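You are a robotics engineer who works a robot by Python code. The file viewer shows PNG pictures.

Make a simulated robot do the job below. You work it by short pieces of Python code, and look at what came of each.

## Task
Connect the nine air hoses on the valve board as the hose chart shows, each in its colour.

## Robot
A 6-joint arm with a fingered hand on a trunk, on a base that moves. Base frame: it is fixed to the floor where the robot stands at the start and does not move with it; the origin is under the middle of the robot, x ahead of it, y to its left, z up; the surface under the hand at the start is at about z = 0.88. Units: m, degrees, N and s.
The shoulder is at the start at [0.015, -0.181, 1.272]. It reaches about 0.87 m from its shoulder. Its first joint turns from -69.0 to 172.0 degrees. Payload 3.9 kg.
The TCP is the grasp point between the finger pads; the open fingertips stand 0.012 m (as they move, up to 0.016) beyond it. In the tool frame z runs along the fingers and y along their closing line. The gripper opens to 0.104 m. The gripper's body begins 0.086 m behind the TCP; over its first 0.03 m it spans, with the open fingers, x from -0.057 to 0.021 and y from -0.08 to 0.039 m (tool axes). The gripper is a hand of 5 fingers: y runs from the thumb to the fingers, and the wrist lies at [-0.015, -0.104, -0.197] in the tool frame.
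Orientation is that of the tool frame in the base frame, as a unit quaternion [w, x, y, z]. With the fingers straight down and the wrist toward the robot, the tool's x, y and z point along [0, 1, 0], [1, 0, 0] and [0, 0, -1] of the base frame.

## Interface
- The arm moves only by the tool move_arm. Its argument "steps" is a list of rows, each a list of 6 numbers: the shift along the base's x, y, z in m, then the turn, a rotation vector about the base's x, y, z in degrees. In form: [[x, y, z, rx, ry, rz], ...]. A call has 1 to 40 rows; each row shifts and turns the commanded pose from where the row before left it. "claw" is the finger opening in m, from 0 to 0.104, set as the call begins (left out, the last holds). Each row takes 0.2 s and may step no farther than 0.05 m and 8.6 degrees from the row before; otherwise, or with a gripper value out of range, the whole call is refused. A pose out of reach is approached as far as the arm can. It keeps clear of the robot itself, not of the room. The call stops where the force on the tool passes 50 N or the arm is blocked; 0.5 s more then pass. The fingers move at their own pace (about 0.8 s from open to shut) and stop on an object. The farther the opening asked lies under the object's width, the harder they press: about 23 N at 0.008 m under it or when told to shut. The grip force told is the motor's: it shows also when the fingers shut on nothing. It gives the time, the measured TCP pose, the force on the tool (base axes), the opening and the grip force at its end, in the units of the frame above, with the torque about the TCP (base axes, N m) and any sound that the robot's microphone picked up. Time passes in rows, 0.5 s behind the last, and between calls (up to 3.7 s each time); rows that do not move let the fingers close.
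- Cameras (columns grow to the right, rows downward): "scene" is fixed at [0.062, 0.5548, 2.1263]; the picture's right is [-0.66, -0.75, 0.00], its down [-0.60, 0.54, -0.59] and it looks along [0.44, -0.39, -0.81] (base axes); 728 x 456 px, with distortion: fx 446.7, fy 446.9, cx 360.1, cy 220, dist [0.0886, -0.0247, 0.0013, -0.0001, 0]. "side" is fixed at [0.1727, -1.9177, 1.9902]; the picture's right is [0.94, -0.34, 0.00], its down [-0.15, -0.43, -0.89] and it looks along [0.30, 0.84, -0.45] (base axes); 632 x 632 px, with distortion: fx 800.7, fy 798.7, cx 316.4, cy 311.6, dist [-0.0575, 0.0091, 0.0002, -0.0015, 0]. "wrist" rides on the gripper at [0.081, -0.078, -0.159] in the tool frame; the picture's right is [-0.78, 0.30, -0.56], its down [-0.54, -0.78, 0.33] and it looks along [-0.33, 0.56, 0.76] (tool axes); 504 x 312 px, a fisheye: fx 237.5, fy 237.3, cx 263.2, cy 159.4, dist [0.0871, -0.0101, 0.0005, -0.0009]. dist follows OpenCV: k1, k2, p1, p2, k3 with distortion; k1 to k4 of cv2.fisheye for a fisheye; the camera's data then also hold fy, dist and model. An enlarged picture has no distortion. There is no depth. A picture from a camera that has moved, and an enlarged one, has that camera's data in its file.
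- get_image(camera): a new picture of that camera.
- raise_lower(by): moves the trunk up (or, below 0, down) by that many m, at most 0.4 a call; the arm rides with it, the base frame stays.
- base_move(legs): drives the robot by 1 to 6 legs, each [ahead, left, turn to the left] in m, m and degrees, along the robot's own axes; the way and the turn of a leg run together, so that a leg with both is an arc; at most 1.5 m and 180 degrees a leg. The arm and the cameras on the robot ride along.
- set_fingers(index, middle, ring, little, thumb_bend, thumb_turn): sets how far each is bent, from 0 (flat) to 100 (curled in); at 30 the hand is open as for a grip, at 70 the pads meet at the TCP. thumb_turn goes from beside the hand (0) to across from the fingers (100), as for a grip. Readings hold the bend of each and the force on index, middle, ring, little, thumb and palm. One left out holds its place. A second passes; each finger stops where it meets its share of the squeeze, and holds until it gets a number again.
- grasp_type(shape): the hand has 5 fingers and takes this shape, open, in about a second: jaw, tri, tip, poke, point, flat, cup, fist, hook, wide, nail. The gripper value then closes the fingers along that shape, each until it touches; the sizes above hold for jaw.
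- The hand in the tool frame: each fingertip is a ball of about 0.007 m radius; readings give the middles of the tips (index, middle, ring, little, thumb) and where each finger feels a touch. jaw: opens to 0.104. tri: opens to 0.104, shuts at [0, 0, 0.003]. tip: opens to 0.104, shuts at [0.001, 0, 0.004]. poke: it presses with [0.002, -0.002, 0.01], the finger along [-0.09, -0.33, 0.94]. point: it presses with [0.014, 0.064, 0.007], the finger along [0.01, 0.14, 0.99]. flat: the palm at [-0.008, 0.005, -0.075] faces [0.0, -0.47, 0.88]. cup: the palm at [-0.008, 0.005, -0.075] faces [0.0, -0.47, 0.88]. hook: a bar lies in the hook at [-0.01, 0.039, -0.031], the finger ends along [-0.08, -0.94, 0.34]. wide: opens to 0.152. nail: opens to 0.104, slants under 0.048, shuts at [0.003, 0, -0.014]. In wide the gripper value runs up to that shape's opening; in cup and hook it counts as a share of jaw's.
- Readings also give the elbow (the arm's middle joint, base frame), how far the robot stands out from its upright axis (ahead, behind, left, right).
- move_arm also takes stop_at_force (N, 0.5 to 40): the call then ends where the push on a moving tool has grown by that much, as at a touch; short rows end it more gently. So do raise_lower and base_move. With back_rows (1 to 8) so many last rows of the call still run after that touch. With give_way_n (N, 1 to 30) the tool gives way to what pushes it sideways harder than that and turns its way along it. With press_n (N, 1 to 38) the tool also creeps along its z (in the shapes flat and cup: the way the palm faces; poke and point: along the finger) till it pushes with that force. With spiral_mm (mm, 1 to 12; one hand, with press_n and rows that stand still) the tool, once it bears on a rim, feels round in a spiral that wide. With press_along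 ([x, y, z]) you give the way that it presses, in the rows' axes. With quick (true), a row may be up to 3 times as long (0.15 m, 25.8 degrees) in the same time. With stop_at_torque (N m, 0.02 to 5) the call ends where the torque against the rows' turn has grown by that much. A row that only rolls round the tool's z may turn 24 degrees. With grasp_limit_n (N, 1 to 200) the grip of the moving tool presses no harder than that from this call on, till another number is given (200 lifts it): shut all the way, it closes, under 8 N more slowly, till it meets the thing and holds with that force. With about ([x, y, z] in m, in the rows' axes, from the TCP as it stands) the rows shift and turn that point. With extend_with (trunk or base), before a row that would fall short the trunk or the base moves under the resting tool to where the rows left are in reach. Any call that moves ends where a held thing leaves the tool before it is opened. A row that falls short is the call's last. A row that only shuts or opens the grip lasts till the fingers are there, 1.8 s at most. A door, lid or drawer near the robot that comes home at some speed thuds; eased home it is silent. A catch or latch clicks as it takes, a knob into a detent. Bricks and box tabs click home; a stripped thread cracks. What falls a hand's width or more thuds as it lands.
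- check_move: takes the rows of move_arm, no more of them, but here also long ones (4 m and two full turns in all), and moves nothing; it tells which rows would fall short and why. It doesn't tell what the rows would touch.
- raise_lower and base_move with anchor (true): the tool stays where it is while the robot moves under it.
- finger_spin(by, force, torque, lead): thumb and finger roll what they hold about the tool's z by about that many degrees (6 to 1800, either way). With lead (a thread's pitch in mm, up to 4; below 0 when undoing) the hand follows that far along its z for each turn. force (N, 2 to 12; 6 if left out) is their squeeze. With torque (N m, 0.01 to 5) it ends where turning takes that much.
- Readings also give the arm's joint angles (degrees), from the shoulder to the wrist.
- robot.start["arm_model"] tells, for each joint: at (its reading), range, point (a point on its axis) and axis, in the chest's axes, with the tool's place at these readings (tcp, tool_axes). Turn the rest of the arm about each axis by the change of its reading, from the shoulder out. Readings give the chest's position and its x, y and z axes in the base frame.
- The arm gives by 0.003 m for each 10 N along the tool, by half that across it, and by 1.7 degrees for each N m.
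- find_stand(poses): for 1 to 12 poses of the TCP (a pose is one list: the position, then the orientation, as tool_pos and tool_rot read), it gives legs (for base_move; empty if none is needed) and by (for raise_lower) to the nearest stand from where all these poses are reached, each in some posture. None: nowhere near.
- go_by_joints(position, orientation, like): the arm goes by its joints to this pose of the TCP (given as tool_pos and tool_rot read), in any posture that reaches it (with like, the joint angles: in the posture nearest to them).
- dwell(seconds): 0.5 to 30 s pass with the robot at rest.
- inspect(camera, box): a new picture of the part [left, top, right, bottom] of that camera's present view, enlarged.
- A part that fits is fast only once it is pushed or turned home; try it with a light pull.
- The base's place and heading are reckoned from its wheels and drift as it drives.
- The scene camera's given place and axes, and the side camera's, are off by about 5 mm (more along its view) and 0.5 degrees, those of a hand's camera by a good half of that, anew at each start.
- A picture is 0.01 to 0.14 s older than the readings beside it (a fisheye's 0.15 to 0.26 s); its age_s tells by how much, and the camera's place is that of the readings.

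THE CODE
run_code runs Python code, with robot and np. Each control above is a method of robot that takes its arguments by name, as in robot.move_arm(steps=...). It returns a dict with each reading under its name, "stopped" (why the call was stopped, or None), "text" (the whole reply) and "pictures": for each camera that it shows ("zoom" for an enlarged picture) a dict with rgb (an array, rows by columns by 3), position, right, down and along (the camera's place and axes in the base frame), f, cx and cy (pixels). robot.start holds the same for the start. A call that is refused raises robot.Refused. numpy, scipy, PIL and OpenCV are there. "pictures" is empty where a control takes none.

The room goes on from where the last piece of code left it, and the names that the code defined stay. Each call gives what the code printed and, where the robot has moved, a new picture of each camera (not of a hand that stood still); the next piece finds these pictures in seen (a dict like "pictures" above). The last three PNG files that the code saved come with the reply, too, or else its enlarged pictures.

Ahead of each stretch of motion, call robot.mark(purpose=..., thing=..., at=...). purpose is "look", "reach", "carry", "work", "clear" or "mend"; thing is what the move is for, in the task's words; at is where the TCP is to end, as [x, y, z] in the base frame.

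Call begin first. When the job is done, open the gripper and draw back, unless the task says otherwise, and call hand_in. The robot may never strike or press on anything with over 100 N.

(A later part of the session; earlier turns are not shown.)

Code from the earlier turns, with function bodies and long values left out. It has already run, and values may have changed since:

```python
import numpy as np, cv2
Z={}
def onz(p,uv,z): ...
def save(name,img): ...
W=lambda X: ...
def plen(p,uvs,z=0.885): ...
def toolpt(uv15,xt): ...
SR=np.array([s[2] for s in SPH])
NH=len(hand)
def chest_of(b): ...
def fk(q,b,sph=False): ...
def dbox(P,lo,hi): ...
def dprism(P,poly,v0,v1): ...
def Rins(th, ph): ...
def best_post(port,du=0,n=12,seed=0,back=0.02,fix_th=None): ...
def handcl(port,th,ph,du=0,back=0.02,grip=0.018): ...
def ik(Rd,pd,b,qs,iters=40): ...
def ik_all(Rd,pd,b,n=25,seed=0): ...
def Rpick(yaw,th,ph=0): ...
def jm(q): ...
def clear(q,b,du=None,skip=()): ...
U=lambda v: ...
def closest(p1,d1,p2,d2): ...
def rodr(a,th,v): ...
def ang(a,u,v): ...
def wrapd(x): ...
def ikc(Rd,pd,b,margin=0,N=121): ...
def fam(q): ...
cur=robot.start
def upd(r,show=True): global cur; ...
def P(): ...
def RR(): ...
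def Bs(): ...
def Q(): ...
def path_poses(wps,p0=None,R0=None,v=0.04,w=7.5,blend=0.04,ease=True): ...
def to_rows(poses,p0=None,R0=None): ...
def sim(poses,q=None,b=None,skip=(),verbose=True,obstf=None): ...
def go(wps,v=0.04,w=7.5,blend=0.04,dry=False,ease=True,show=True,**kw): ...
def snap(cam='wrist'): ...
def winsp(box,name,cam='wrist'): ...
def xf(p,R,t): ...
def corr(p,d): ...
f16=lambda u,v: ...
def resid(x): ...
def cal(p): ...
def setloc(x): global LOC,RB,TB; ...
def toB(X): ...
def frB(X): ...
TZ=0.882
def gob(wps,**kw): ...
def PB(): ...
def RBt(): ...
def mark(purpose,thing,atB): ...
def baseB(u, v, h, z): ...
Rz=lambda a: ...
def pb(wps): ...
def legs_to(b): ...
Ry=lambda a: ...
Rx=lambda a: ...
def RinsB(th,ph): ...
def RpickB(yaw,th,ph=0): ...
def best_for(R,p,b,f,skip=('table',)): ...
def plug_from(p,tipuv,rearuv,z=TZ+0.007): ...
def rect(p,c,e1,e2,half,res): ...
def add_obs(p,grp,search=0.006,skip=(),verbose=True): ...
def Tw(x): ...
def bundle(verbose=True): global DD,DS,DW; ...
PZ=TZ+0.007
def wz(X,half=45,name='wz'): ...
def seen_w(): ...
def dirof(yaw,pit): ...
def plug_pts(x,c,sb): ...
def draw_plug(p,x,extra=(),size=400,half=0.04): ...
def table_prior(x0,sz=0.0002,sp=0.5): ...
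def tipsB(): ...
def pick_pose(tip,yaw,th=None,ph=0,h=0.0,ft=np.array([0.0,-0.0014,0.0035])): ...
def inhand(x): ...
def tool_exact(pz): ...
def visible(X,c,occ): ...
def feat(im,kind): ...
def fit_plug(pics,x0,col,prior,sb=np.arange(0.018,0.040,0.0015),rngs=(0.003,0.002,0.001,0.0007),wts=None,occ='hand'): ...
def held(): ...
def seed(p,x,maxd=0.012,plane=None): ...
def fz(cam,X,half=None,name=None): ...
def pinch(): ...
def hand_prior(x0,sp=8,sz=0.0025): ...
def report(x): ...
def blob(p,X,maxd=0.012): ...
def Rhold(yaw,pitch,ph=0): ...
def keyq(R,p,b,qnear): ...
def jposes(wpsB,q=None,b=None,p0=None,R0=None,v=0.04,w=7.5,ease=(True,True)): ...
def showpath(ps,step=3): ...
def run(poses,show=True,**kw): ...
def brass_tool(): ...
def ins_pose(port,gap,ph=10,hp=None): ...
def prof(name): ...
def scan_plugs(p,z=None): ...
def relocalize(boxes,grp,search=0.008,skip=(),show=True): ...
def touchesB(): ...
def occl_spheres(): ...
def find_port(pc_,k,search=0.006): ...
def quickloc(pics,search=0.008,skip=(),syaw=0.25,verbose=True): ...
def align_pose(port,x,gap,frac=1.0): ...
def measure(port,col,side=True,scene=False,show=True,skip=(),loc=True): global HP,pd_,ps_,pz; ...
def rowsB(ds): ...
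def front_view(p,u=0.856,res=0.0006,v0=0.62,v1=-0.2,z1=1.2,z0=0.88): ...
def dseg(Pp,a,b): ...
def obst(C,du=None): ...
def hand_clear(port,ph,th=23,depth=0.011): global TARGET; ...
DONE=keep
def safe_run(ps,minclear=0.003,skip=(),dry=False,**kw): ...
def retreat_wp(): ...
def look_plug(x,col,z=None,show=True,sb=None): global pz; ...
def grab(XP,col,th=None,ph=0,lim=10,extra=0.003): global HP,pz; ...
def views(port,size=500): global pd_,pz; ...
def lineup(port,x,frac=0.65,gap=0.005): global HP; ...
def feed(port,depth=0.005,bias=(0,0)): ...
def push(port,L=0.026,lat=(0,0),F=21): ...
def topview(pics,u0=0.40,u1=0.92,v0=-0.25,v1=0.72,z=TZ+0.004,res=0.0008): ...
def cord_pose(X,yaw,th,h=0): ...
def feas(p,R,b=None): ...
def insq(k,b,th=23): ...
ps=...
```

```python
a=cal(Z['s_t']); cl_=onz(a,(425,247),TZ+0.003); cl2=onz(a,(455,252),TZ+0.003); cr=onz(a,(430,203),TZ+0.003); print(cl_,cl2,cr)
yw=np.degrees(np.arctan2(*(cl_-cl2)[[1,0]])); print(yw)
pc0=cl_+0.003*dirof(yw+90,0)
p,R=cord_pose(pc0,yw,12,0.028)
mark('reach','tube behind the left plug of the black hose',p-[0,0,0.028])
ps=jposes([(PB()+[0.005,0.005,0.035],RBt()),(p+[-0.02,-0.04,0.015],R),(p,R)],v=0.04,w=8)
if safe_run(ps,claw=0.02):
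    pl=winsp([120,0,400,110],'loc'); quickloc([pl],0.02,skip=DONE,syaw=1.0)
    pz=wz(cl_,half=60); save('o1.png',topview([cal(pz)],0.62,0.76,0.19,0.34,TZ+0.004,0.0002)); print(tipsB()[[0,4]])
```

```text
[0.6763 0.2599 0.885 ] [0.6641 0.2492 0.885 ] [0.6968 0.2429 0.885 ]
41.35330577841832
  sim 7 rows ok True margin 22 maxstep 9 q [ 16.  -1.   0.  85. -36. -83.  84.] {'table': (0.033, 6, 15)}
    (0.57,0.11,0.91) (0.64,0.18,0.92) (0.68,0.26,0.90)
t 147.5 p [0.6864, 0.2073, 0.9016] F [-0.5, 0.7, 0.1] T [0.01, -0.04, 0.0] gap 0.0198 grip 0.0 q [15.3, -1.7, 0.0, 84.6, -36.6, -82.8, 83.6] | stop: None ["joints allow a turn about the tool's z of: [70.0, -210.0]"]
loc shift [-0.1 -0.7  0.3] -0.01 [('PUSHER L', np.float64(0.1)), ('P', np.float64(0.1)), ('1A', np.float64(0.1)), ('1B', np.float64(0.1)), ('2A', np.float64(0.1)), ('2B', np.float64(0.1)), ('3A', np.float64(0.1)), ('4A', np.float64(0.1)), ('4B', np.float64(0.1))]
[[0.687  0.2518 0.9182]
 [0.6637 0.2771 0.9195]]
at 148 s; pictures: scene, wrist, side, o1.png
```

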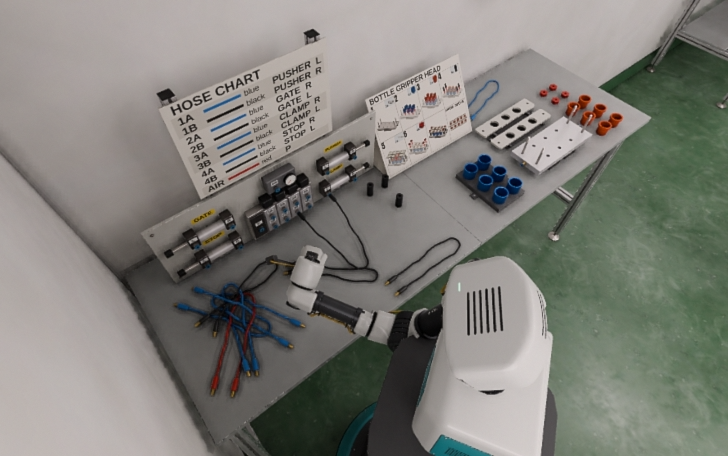

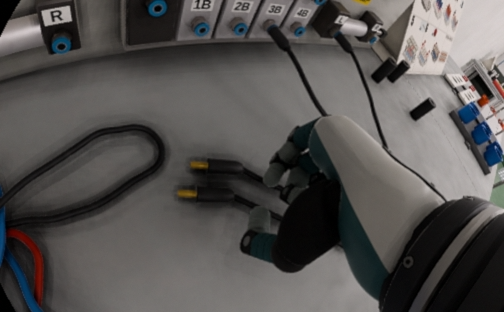

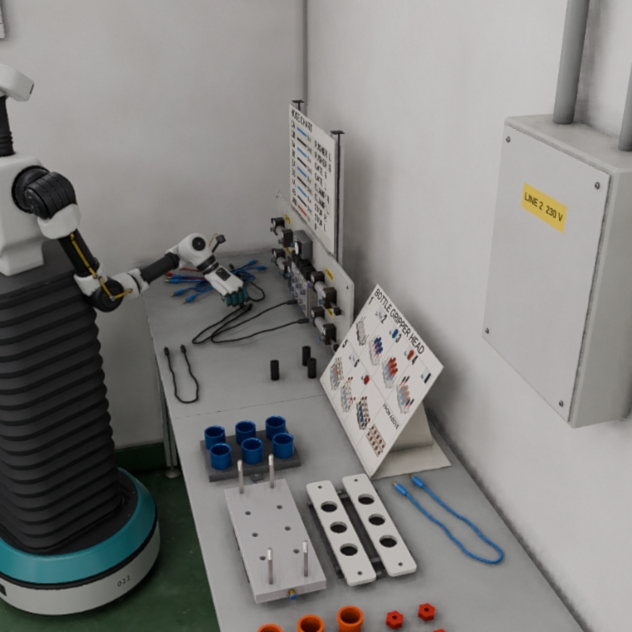

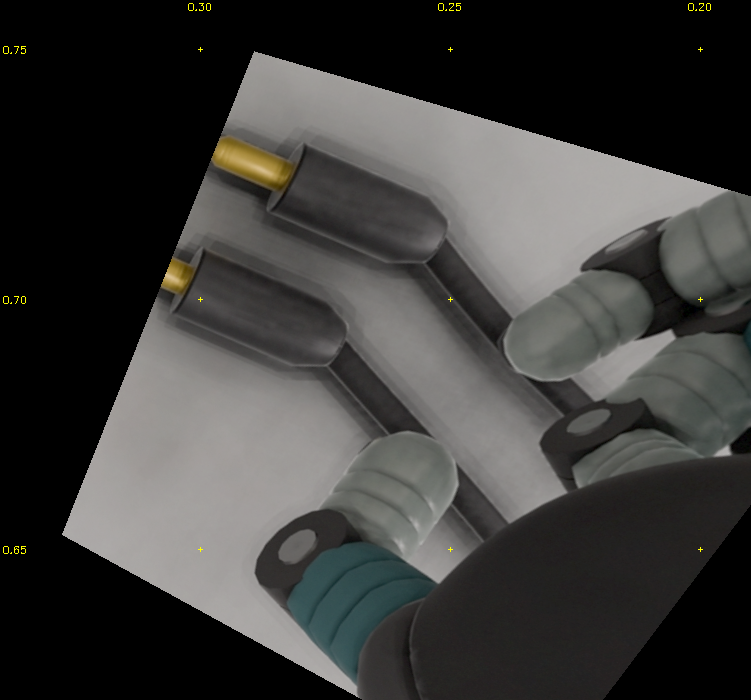

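```python
p0_=PB(); R=RBt(); dn=tipsB()[[0,4],2].min()-(TZ+0.0085); sh=0.05*dirof(140,0)
mark('work','left plug of the black hose slid away from its neighbour',p0_+sh-[0,0,dn])
gob([(p0_-[0,0,dn],R),(p0_+sh-[0,0,dn],R),(p0_+sh*0.9+[0,0,-dn+0.028],R)],v=0.014,blend=0.003)
pz=wz([0.67,0.30,PZ],half=60); save('o1.png',topview([cal(pz)],0.60,0.76,0.22,0.38,PZ,0.0002)); print(tipsB()[[0,4]])
FP=scan_plugs(cal(pz))
for f in FP: print(f)
```

```text
t 149.7 p [0.6539, 0.2372, 0.9007] F [-0.1, -0.2, 0.5] T [-0.01, 0.01, 0.02] gap 0.0211 grip 0.0 q [12.7, -8.3, 0.0, 87.4, -43.1, -83.0, 83.7] | stop: None ["joints allow a turn about the tool's z of: [60.0, -20.0]"]
[[0.6529 0.2775 0.9175]
 [0.629  0.3044 0.9186]]
('black', array([  0.702 ,   0.2582,   0.889 , 307.6422,  -0.0146]), 35, 0.74)
('black', array([ 0.7026,  0.3022,  0.889 , -4.5137,  0.0132]), 29, 0.79)
at 150 s; pictures: scene, wrist, side, o1.png
```

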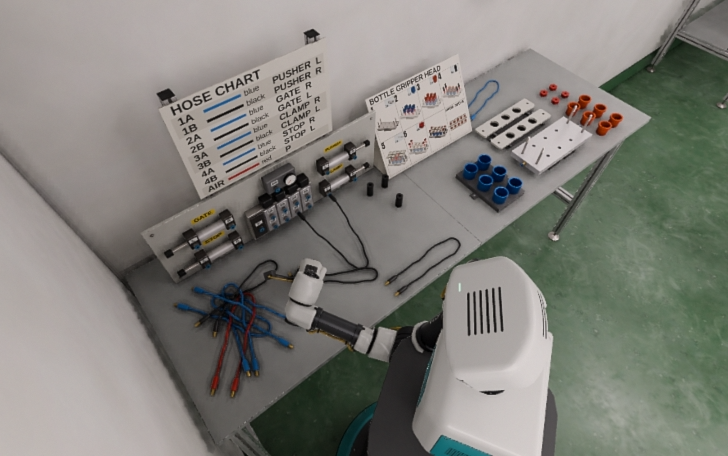

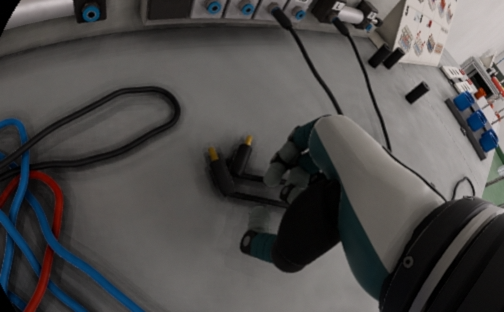

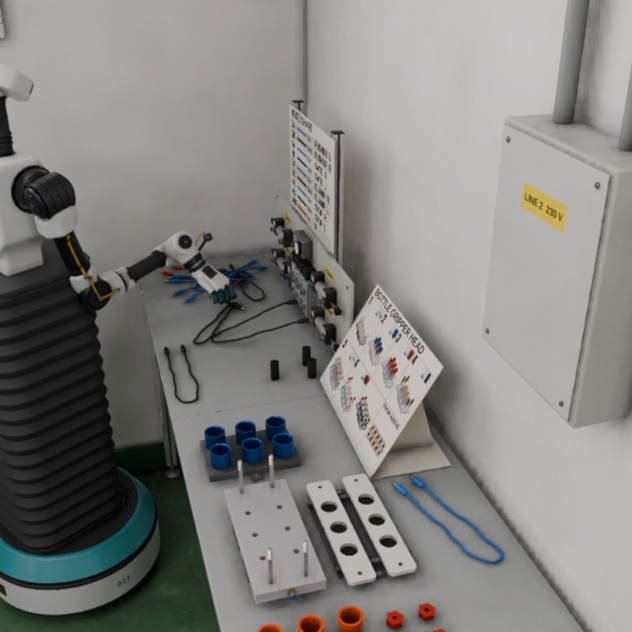

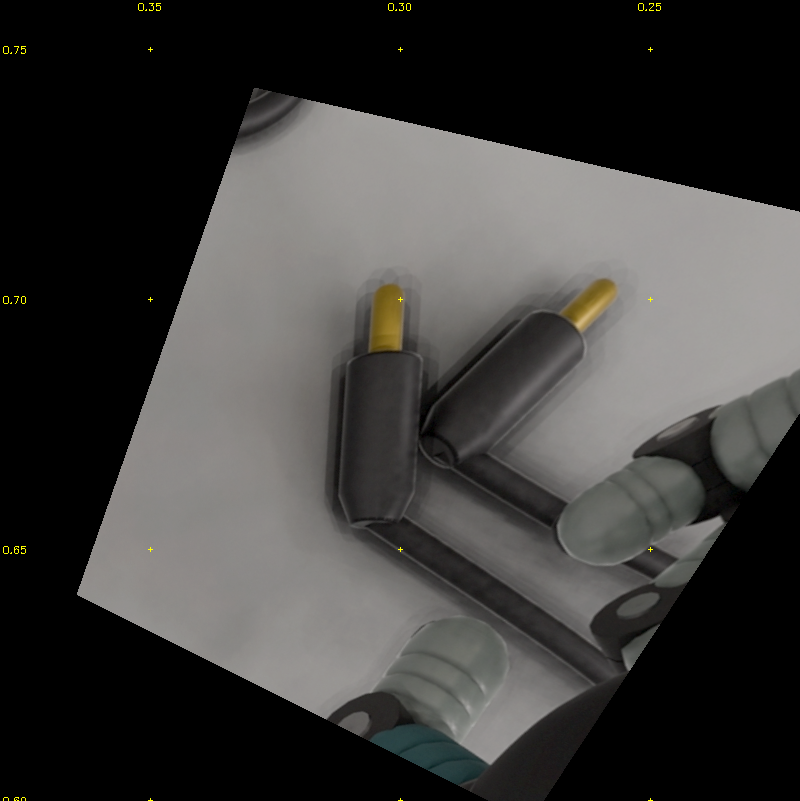

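```python
p,R=cord_pose([0.6365,0.2785],54,8,-0.003)
mark('mend','left tube of the black hose, to part its two plugs',p)
gob([(p+[0,0,0.02],R),(p,R)],v=0.007,w=4,blend=0.003,stop_at_force=3,claw=0.012); print(tipsB()[[0,4]],touchesB())
upd(robot.move_arm(steps=[[0]*6]*4,claw=0.0,grasp_limit_n=8,press_n=3,press_along=[0,0,-1])); print(touchesB(),cur['finger forces'])
pz=wz([0.65,0.285,TZ+0.003],half=55)
ps=jposes([cord_pose([0.632,0.28],56,8,0.025),cord_pose([0.59,0.285],75,10,0.025),cord_pose([0.575,0.265],85,10,0.012),cord_pose([0.57,0.225],88,10,0.004)],v=0.02,w=6)
safe_run(ps,skip=('table',),dry=True)
```

```text
t 152.0 p [0.6486, 0.2233, 0.8766] F [-0.8, -0.6, 1.6] T [-0.01, -0.07, -0.03] gap 0.0124 grip 0.1 q [9.2, -5.1, 0.0, 88.8, -37.0, -77.3, 72.0] | stop: stopped in row 8: the force on the tool changed by as much as was asked; the commanded pose now lies on the row's line, as far along as the tool got ["joints allow a turn about the tool's z of: [80.0, -190.0]", "stopped in row 8: the force on the tool changed by as much as was asked; the commanded pose now lies on the row's line, as far along as the tool got"]
[[0.6478 0.2701 0.8933]
 [0.6257 0.2854 0.8937]] []
t 153.9 p [0.6488, 0.2242, 0.8765] F [0.2, 0.6, 2.5] T [-0.05, -0.05, 0.01] gap 0.0 grip 7.8 q [9.1, -5.2, 0.0, 88.9, -37.1, -77.3, 72.0] | stop: None ['mean force: [0.02, -0.03, 2.88]', "joints allow a turn about the tool's z of: [80.0, -190.0]"]
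[] [0.0, 0.0, 0.0, 0.0, 0.0, 0.1]
  sim 10 rows ok True margin 17 maxstep 6 q [-12.   9.   0. 114.  -8. -67.  42.] {}
    (0.63,0.28,0.89) (0.61,0.28,0.91) (0.58,0.27,0.89) (0.57,0.23,0.88)
NOT RUN True {} would fall short: row 4, 5, 6, 7, 8, 9, 10 (row 4: the arm would meet the robot's body; short by 0.013 m and 5.0 degrees; another posture of the arm reaches the last pose; with extend_with the robot looks for a place from which the rows are in reach)
at 154 s; pictures: scene, wrist, side, 241_zoom.png
```

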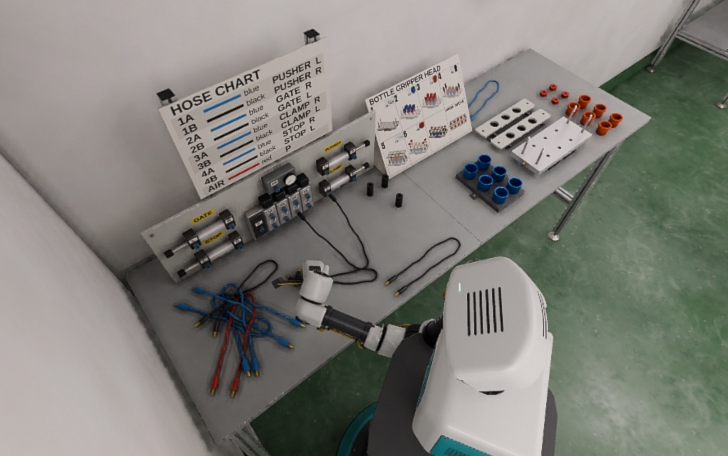

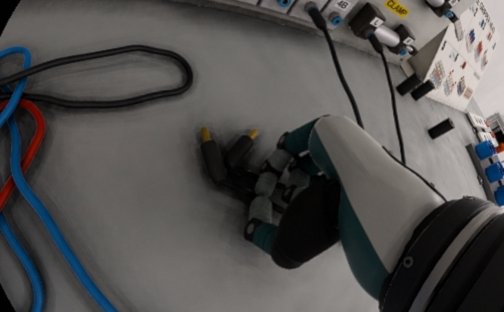

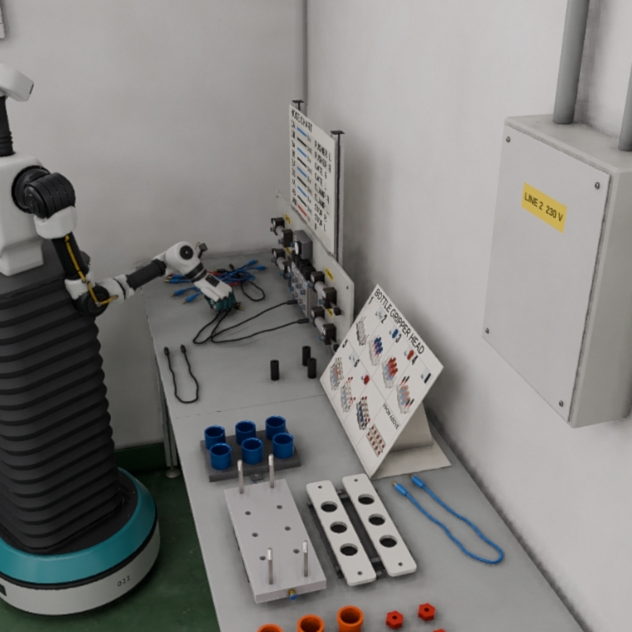

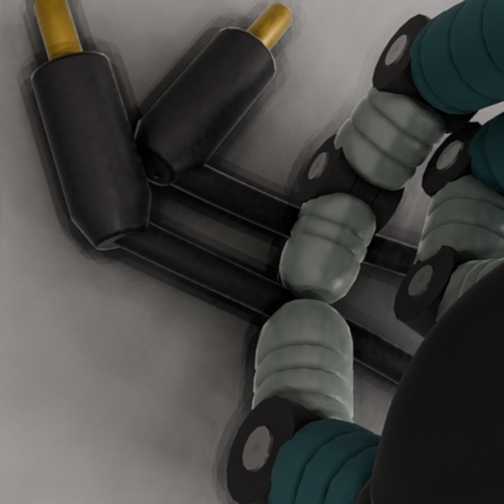

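```python
a=cal(fz('scene',[0.60,0.18,PZ],name='s_t')); b=cal(fz('side',[0.60,0.18,PZ],name='d_t'))
save('o1.png',np.hstack([topview([a],0.45,0.75,0.02,0.36,TZ+0.003,0.0005),topview([b],0.45,0.75,0.02,0.36,TZ+0.003,0.0005)]))
def colclear(q,b):
    R,p,C=fk(q,b,True); L=(C-np.array([b[0],b[1],0]))@Rz(b[2]); 
    return ((dbox(L,[-0.13,-0.115,0],[0.11,0.115,b[3]-0.275])-0.05)-SR)[NH:-2].min()
qq=Q()
for i,(p_,R_) in enumerate(ps):
    qq,_=ik(R_,p_,Bs(),qq); print(i+1,round(colclear(qq,Bs()),3),end='; ')
print('now',colclear(Q(),Bs()))
for q_ in [[-24,8,0,121,-25,-71,80],[-23,1,0,121,-27,-68,71],[-21,-7,0,117,-43,-74,94],[-21,-3,0,118,-39,-80,92],[12.7,-8.3,0,87.4,-43.1,-83,83.7]]: print(round(colclear(np.array(q_,float),Bs()),3))
```

```text
1 -0.076; 2 -0.078; 3 -0.08; 4 -0.081; 5 -0.081; 6 -0.075; 7 -0.054; 8 -0.031; 9 -0.007; 10 0.004; now -0.0761665447216397
-0.0
-0.04
-0.087
-0.063
-0.094
at 154 s; pictures: o1.png
```

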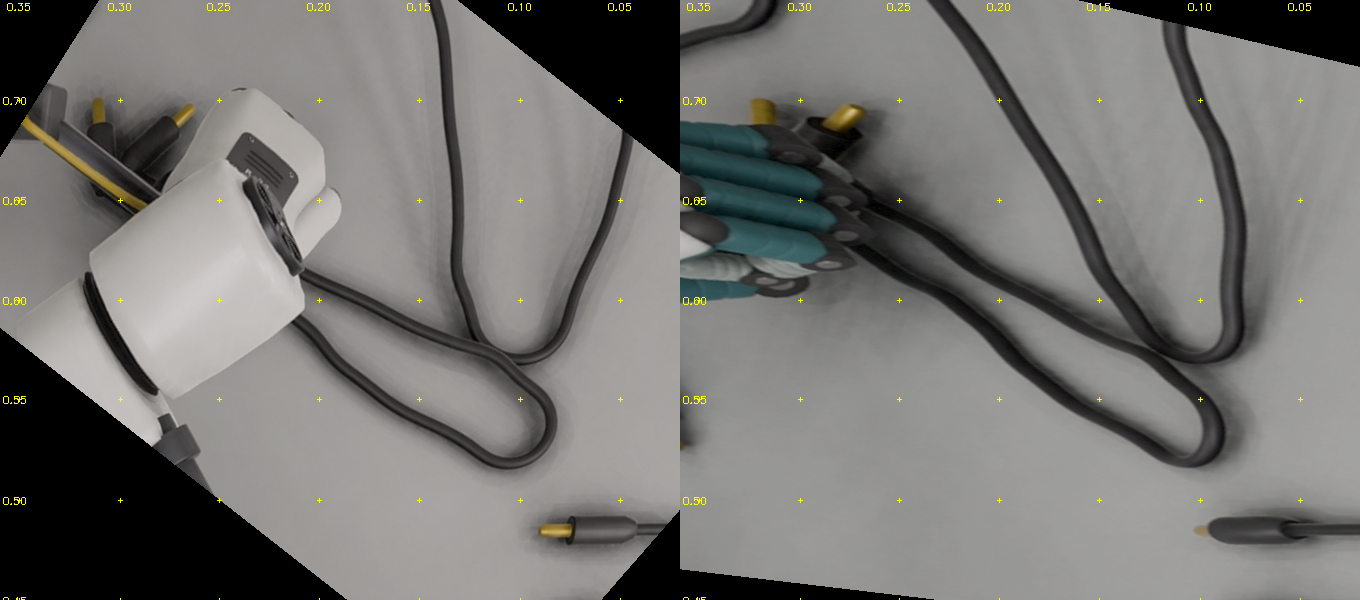

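```python
Rk=RpickB(100,18,10); ti=np.array([0.0,0.034,0.004]); G0=np.array([0.650,0.2775])
pk=np.r_[G0,TZ+0.04]-Rk@ti
mark('mend','left tube of the black hose, to part its two plugs',pk-[0,0,0.03])
upd(robot.move_arm(steps=rowsB([[0,0,0.015],[0,0,0.02]]),claw=0.012))
ps=jposes([(pk,Rk)],v=0.03,w=8)
if safe_run(ps,claw=0.055):
    print(cur['fingertips'],tipsB()[[0,4]])
    pz=wz([0.65,0.285,TZ+0.003],half=60); save('o1.png',topview([cal(pz)],0.58,0.74,0.22,0.38,TZ+0.003,0.0002))
```

```text
t 154.8 p [0.647, 0.2238, 0.9104] F [-0.7, 0.2, 0.3] T [0.02, -0.01, -0.03] gap 0.0121 grip 0.1 q [10.4, -5.8, 0.0, 94.1, -36.9, -82.6, 68.1] | stop: None ["joints allow a turn about the tool's z of: [60.0, -180.0]"]
  sim 7 rows ok True margin 20 maxstep 10 q [  4.  19.   0. 111.  20. -81.  36.] {'table': (0.038, 1, 18)}
    (0.64,0.27,0.91) (0.64,0.27,0.91) (0.62,0.27,0.93)
t 157.5 p [0.631, 0.2181, 0.9291] F [0.5, -0.4, 0.1] T [0.0, 0.01, -0.02] gap 0.055 grip 0.0 q [4.3, 17.3, 0.0, 110.2, 18.3, -82.0, 35.3] | stop: None ["joints allow a turn about the tool's z of: [70.0, -120.0]"]
[[0.0, 0.0347, -0.0092], [-0.0088, -0.0043, -0.0474], [-0.0252, -0.0071, -0.055], [-0.0359, -0.0074, -0.0608], [-0.0001, -0.0352, -0.0098]] [[0.6551 0.2739 0.9341]
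 [0.5873 0.262  0.9465]]
at 157 s; pictures: scene, wrist, side, o1.png
```

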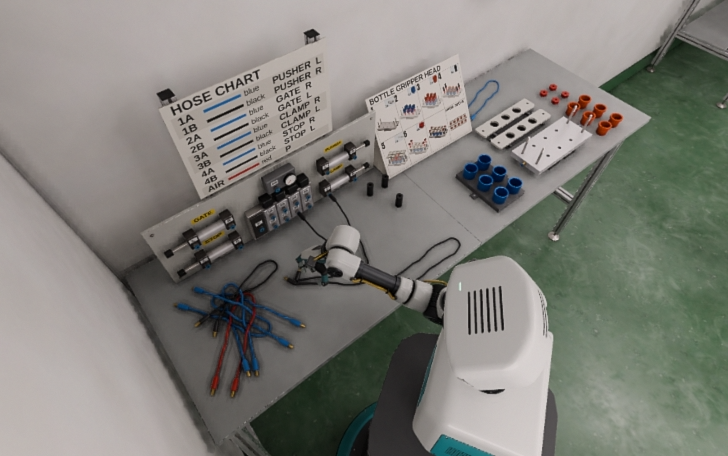

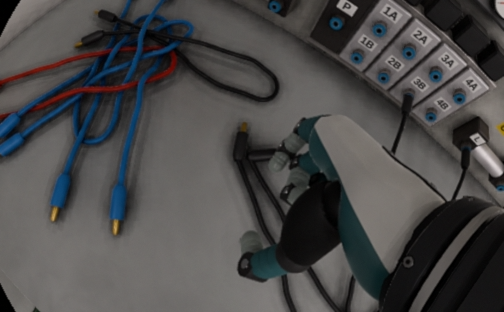

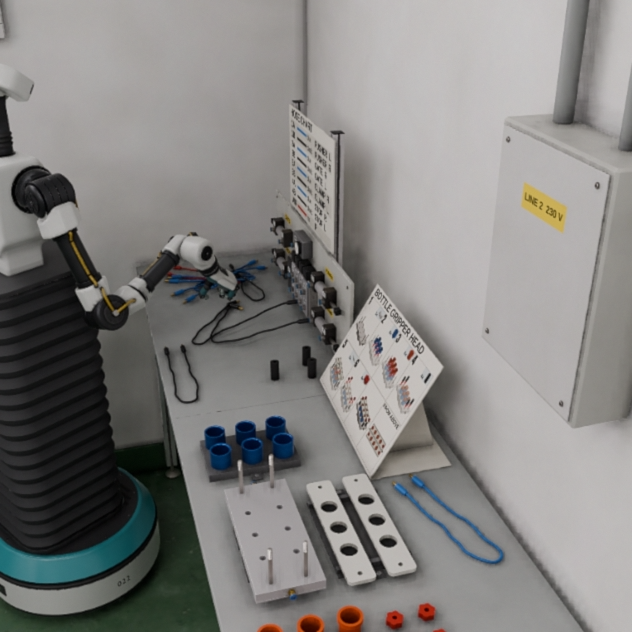

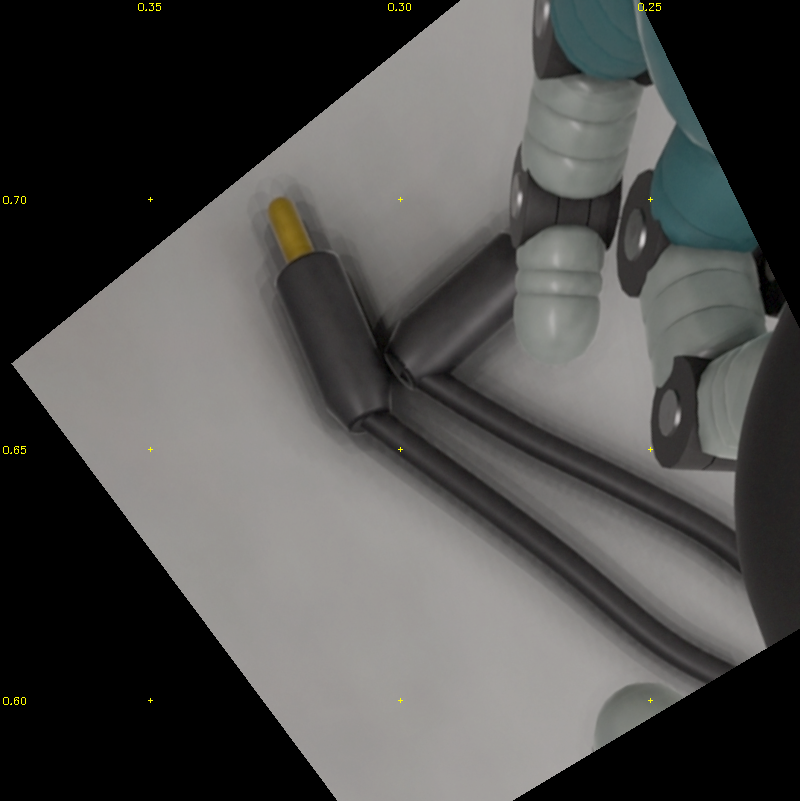

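```python
Rk=RpickB(97,18,2); ti=np.array([0.0,0.0347,-0.0092])
def kp(u,v,h,R=Rk): return np.array([u,v,TZ+h])-R@ti,R
ps=path_poses(pb([kp(0.634,0.262,0.025),kp(0.634,0.262,0.0088),kp(0.585,0.29,0.0088)]),v=0.012,w=4,blend=0.002)
if safe_run(ps,skip=('table',),stop_at_force=5):
    pass
print(tipsB()[[0,4]])
pz=wz([0.62,0.32,TZ+0.003],half=70); save('o1.png',topview([cal(pz)],0.54,0.72,0.23,0.41,TZ+0.005,0.00025))
```

```text
sim 11 rows ok True margin 26 maxstep 4 q [-10.   3.   0. 116.   1. -66.  33.] {}
    (0.61,0.27,0.92) (0.60,0.26,0.89) (0.57,0.27,0.88) (0.55,0.29,0.88)
t 162.3 p [0.5629, 0.2408, 0.8825] F [0.6, -2.1, 3.1] T [0.04, -0.09, -0.05] gap 0.0551 grip 0.1 q [-10.2, 2.7, 0.0, 115.5, 0.9, -66.1, 32.2] | stop: None ["joints allow a turn about the tool's z of: [0.0, -140.0]"]
[[0.5836 0.2896 0.8923]
 [0.5155 0.2805 0.895 ]]
at 162 s; pictures: scene, wrist, side, o1.png
```

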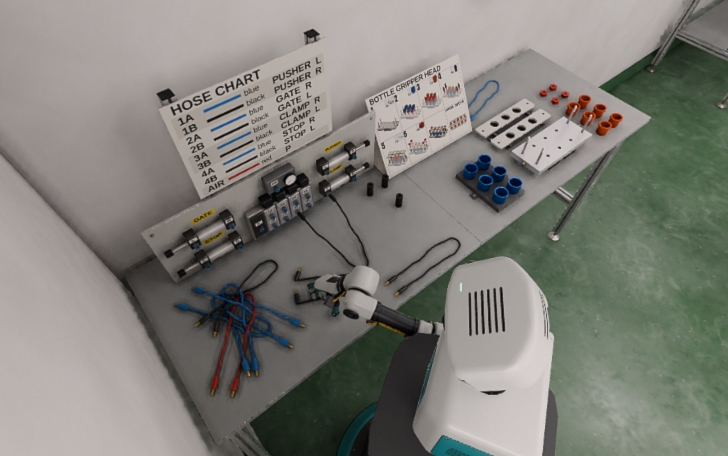

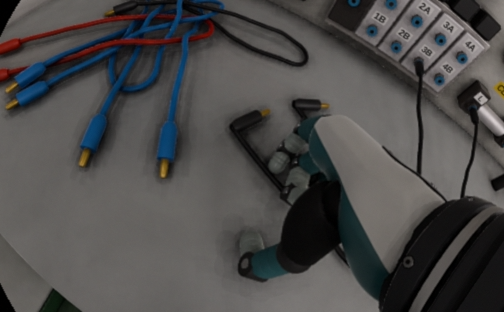

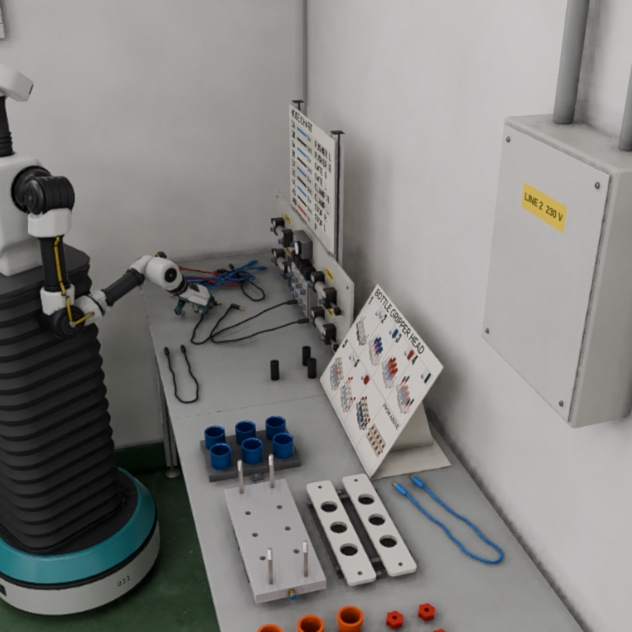

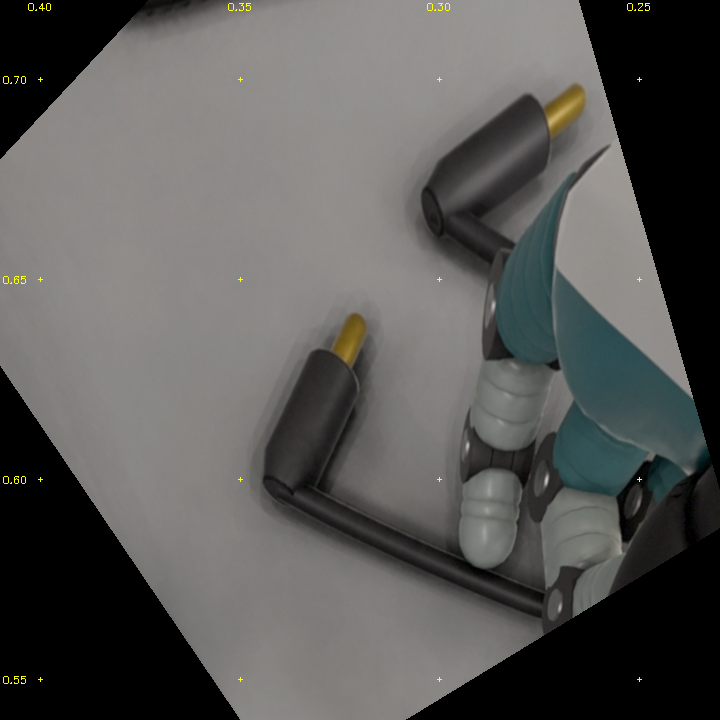

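```python
import inspect as _i, types
names=[k for k,v in globals().items() if isinstance(v,types.FunctionType) and v.__module__ in (None,'__main__',__name__)]
import dis
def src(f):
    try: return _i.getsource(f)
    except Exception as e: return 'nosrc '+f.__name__
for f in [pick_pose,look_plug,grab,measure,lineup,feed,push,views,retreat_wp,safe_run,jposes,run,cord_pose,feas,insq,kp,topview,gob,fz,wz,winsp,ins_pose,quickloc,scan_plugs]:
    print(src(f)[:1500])
```

```text
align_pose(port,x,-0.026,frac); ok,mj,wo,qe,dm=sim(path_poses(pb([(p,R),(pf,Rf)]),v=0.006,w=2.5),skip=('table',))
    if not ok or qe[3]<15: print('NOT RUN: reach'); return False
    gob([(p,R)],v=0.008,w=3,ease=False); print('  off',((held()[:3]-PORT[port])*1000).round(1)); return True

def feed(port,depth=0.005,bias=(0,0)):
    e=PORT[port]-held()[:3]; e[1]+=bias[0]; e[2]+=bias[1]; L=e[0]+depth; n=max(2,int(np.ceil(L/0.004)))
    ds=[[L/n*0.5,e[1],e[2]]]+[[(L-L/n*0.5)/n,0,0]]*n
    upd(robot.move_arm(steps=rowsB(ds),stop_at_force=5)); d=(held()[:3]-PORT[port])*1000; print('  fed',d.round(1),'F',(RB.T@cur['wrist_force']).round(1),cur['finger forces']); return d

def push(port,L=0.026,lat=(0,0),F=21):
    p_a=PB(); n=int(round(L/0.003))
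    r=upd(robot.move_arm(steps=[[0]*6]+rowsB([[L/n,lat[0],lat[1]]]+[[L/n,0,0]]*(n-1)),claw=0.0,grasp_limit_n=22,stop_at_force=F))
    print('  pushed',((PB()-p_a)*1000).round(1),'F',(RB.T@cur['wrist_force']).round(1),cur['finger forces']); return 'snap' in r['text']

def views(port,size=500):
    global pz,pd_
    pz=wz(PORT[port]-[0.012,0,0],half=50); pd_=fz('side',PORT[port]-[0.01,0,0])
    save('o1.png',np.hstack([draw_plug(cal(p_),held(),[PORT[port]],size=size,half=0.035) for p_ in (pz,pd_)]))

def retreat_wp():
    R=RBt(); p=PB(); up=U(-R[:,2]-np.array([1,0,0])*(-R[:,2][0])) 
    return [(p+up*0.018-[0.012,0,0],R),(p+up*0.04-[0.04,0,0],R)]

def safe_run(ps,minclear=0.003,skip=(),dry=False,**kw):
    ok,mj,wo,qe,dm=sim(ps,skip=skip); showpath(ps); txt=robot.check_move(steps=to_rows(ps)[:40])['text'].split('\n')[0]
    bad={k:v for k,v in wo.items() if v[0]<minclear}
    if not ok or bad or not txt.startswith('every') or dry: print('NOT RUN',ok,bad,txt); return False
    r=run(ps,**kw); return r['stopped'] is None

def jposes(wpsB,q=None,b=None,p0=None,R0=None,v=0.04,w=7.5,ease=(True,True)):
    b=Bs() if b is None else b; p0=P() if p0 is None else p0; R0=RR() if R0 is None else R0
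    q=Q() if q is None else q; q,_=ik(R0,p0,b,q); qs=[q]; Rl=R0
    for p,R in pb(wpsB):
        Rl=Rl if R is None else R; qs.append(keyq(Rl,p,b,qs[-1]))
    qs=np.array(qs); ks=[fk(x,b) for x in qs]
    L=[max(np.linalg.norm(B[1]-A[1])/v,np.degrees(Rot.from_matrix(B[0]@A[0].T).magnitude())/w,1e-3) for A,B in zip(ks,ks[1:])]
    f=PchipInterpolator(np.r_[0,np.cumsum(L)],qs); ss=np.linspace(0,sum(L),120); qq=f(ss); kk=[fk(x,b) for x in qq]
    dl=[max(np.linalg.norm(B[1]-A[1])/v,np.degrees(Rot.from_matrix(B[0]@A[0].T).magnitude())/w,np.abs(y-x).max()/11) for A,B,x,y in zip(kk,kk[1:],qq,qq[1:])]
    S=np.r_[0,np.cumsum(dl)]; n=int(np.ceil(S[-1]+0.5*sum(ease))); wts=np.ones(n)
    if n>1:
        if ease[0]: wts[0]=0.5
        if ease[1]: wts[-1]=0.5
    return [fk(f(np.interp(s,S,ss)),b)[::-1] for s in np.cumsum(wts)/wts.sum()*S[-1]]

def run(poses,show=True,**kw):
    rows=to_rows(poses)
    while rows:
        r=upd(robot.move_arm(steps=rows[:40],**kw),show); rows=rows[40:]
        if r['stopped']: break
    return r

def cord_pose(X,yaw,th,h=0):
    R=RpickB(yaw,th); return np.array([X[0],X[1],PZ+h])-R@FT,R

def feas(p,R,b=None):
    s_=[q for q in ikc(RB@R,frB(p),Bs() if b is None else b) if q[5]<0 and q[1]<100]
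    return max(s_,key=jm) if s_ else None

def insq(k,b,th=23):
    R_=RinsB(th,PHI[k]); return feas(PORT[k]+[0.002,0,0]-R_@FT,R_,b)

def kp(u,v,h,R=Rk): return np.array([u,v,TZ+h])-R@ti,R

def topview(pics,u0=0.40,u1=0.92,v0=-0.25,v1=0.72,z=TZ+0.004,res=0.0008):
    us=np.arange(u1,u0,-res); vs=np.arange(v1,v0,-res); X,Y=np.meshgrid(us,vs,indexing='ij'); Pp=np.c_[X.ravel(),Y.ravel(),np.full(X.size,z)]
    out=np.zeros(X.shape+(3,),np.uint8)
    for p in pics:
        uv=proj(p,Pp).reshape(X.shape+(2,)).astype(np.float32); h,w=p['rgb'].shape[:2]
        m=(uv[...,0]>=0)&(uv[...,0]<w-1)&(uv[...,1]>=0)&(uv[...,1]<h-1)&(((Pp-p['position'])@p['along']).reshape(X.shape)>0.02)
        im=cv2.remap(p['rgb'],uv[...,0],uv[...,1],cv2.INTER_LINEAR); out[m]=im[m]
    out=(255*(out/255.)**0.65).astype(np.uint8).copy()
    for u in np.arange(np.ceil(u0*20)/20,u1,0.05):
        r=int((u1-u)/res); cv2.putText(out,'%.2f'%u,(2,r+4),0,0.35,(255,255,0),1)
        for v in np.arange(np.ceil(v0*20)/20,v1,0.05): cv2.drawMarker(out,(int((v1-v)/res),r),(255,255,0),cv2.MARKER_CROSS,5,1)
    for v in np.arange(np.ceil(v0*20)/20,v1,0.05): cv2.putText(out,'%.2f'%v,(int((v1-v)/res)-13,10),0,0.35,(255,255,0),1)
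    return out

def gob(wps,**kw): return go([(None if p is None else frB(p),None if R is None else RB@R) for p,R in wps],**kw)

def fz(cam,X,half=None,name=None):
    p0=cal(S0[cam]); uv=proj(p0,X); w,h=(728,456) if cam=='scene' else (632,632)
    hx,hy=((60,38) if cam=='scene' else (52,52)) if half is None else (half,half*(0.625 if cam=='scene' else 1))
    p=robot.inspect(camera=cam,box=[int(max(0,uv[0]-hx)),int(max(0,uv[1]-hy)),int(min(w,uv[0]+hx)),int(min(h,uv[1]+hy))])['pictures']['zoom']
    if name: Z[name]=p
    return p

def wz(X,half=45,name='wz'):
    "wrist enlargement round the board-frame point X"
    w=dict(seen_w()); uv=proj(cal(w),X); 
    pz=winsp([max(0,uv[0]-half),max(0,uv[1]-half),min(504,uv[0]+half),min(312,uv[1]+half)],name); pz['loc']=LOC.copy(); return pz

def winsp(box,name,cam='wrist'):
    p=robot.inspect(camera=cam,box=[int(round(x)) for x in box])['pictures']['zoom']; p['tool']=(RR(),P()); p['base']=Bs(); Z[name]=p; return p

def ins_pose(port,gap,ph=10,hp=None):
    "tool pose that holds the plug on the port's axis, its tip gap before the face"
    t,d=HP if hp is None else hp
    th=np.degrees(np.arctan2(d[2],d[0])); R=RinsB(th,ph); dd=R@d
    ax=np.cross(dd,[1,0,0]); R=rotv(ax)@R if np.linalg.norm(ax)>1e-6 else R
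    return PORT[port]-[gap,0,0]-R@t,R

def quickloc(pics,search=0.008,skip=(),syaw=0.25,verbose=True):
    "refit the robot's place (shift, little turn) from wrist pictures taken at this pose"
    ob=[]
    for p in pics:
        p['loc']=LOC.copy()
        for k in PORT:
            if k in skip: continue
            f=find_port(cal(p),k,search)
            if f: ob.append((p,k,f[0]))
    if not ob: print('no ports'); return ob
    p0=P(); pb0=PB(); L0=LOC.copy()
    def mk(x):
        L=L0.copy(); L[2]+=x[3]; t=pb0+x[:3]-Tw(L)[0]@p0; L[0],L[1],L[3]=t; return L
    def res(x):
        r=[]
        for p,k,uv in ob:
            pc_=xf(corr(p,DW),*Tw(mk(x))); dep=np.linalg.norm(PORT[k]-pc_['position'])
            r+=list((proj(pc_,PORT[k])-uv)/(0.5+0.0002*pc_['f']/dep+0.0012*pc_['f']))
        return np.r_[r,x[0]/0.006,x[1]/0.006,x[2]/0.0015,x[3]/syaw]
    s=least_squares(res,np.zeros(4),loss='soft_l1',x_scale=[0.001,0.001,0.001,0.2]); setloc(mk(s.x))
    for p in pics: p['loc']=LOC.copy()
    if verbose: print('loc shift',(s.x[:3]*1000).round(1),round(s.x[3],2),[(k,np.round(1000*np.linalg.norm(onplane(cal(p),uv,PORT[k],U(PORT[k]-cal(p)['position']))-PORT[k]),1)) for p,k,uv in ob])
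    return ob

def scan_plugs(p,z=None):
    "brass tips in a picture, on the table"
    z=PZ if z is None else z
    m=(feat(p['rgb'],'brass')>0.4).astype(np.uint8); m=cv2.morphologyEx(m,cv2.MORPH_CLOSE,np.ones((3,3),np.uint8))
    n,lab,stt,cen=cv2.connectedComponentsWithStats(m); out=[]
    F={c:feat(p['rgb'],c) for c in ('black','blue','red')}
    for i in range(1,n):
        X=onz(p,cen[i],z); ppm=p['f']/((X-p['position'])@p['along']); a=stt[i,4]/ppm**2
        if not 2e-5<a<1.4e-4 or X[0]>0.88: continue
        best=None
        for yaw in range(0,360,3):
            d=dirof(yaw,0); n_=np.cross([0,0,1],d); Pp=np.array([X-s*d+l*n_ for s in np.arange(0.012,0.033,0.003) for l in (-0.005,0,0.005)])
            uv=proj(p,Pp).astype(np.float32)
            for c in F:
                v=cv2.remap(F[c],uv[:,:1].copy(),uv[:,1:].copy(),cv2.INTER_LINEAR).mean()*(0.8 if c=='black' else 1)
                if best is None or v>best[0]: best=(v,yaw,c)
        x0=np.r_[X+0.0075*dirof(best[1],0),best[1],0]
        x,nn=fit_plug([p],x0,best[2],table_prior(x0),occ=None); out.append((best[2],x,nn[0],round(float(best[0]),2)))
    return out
at 162 s; pictures: none, as the robot has not moved
```

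```python
pw=robot.get_image(camera='wrist'); ps_=robot.get_image(camera='scene'); pd_=robot.get_image(camera='side')
print(pw.keys()); print(pw['text'][:1500])
save('a.png',ps_['pictures']['scene']['rgb']); save('b.png',pd_['pictures']['side']['rgb']); save('c.png',pw['pictures']['wrist']['rgb'])
```

```text
dict_keys(['stopped', 'text', 'taken', 'pictures'])
taken
at 162 s; pictures: a.png, b.png, c.png
```

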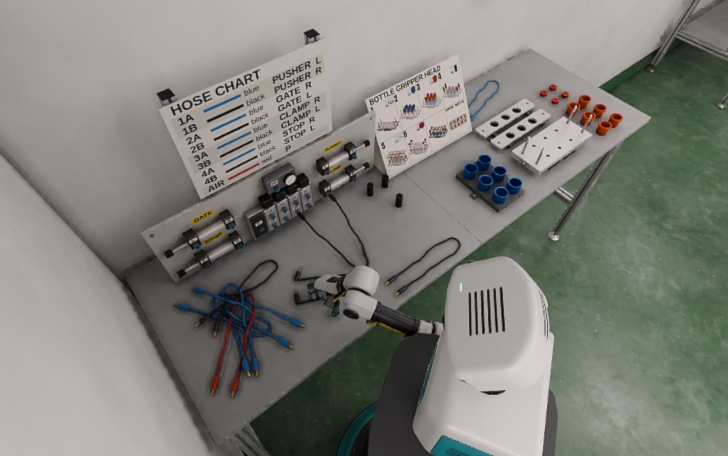

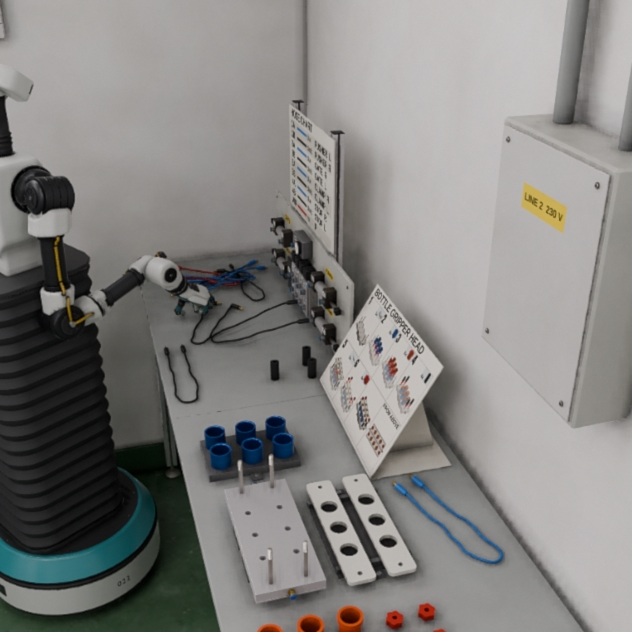

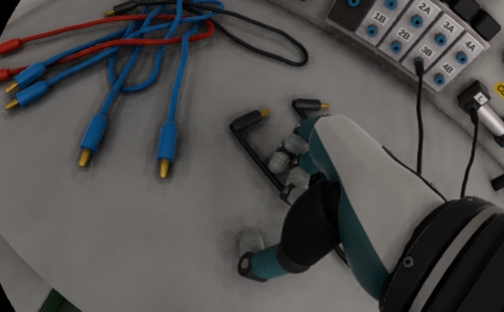

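```python
p1=wz(np.array([0.62,0.30,PZ]),half=75); p2=fz('scene',np.array([0.62,0.30,PZ]),half=75); p3=fz('side',np.array([0.62,0.25,PZ]),half=60)
save('a.png',p1['rgb']); save('b.png',p2['rgb']); save('c.png',p3['rgb'])
print(tipsB().round(3)); print(PB(),Q())
```

```text
[[0.584 0.29  0.892]
 [0.55  0.265 0.927]
 [0.549 0.246 0.929]
 [0.55  0.234 0.931]
 [0.516 0.281 0.895]]
[0.5498 0.288  0.8847] [-10.2   2.7   0.  115.5   0.9 -66.1  32.2]
at 162 s; pictures: a.png, b.png, c.png
```

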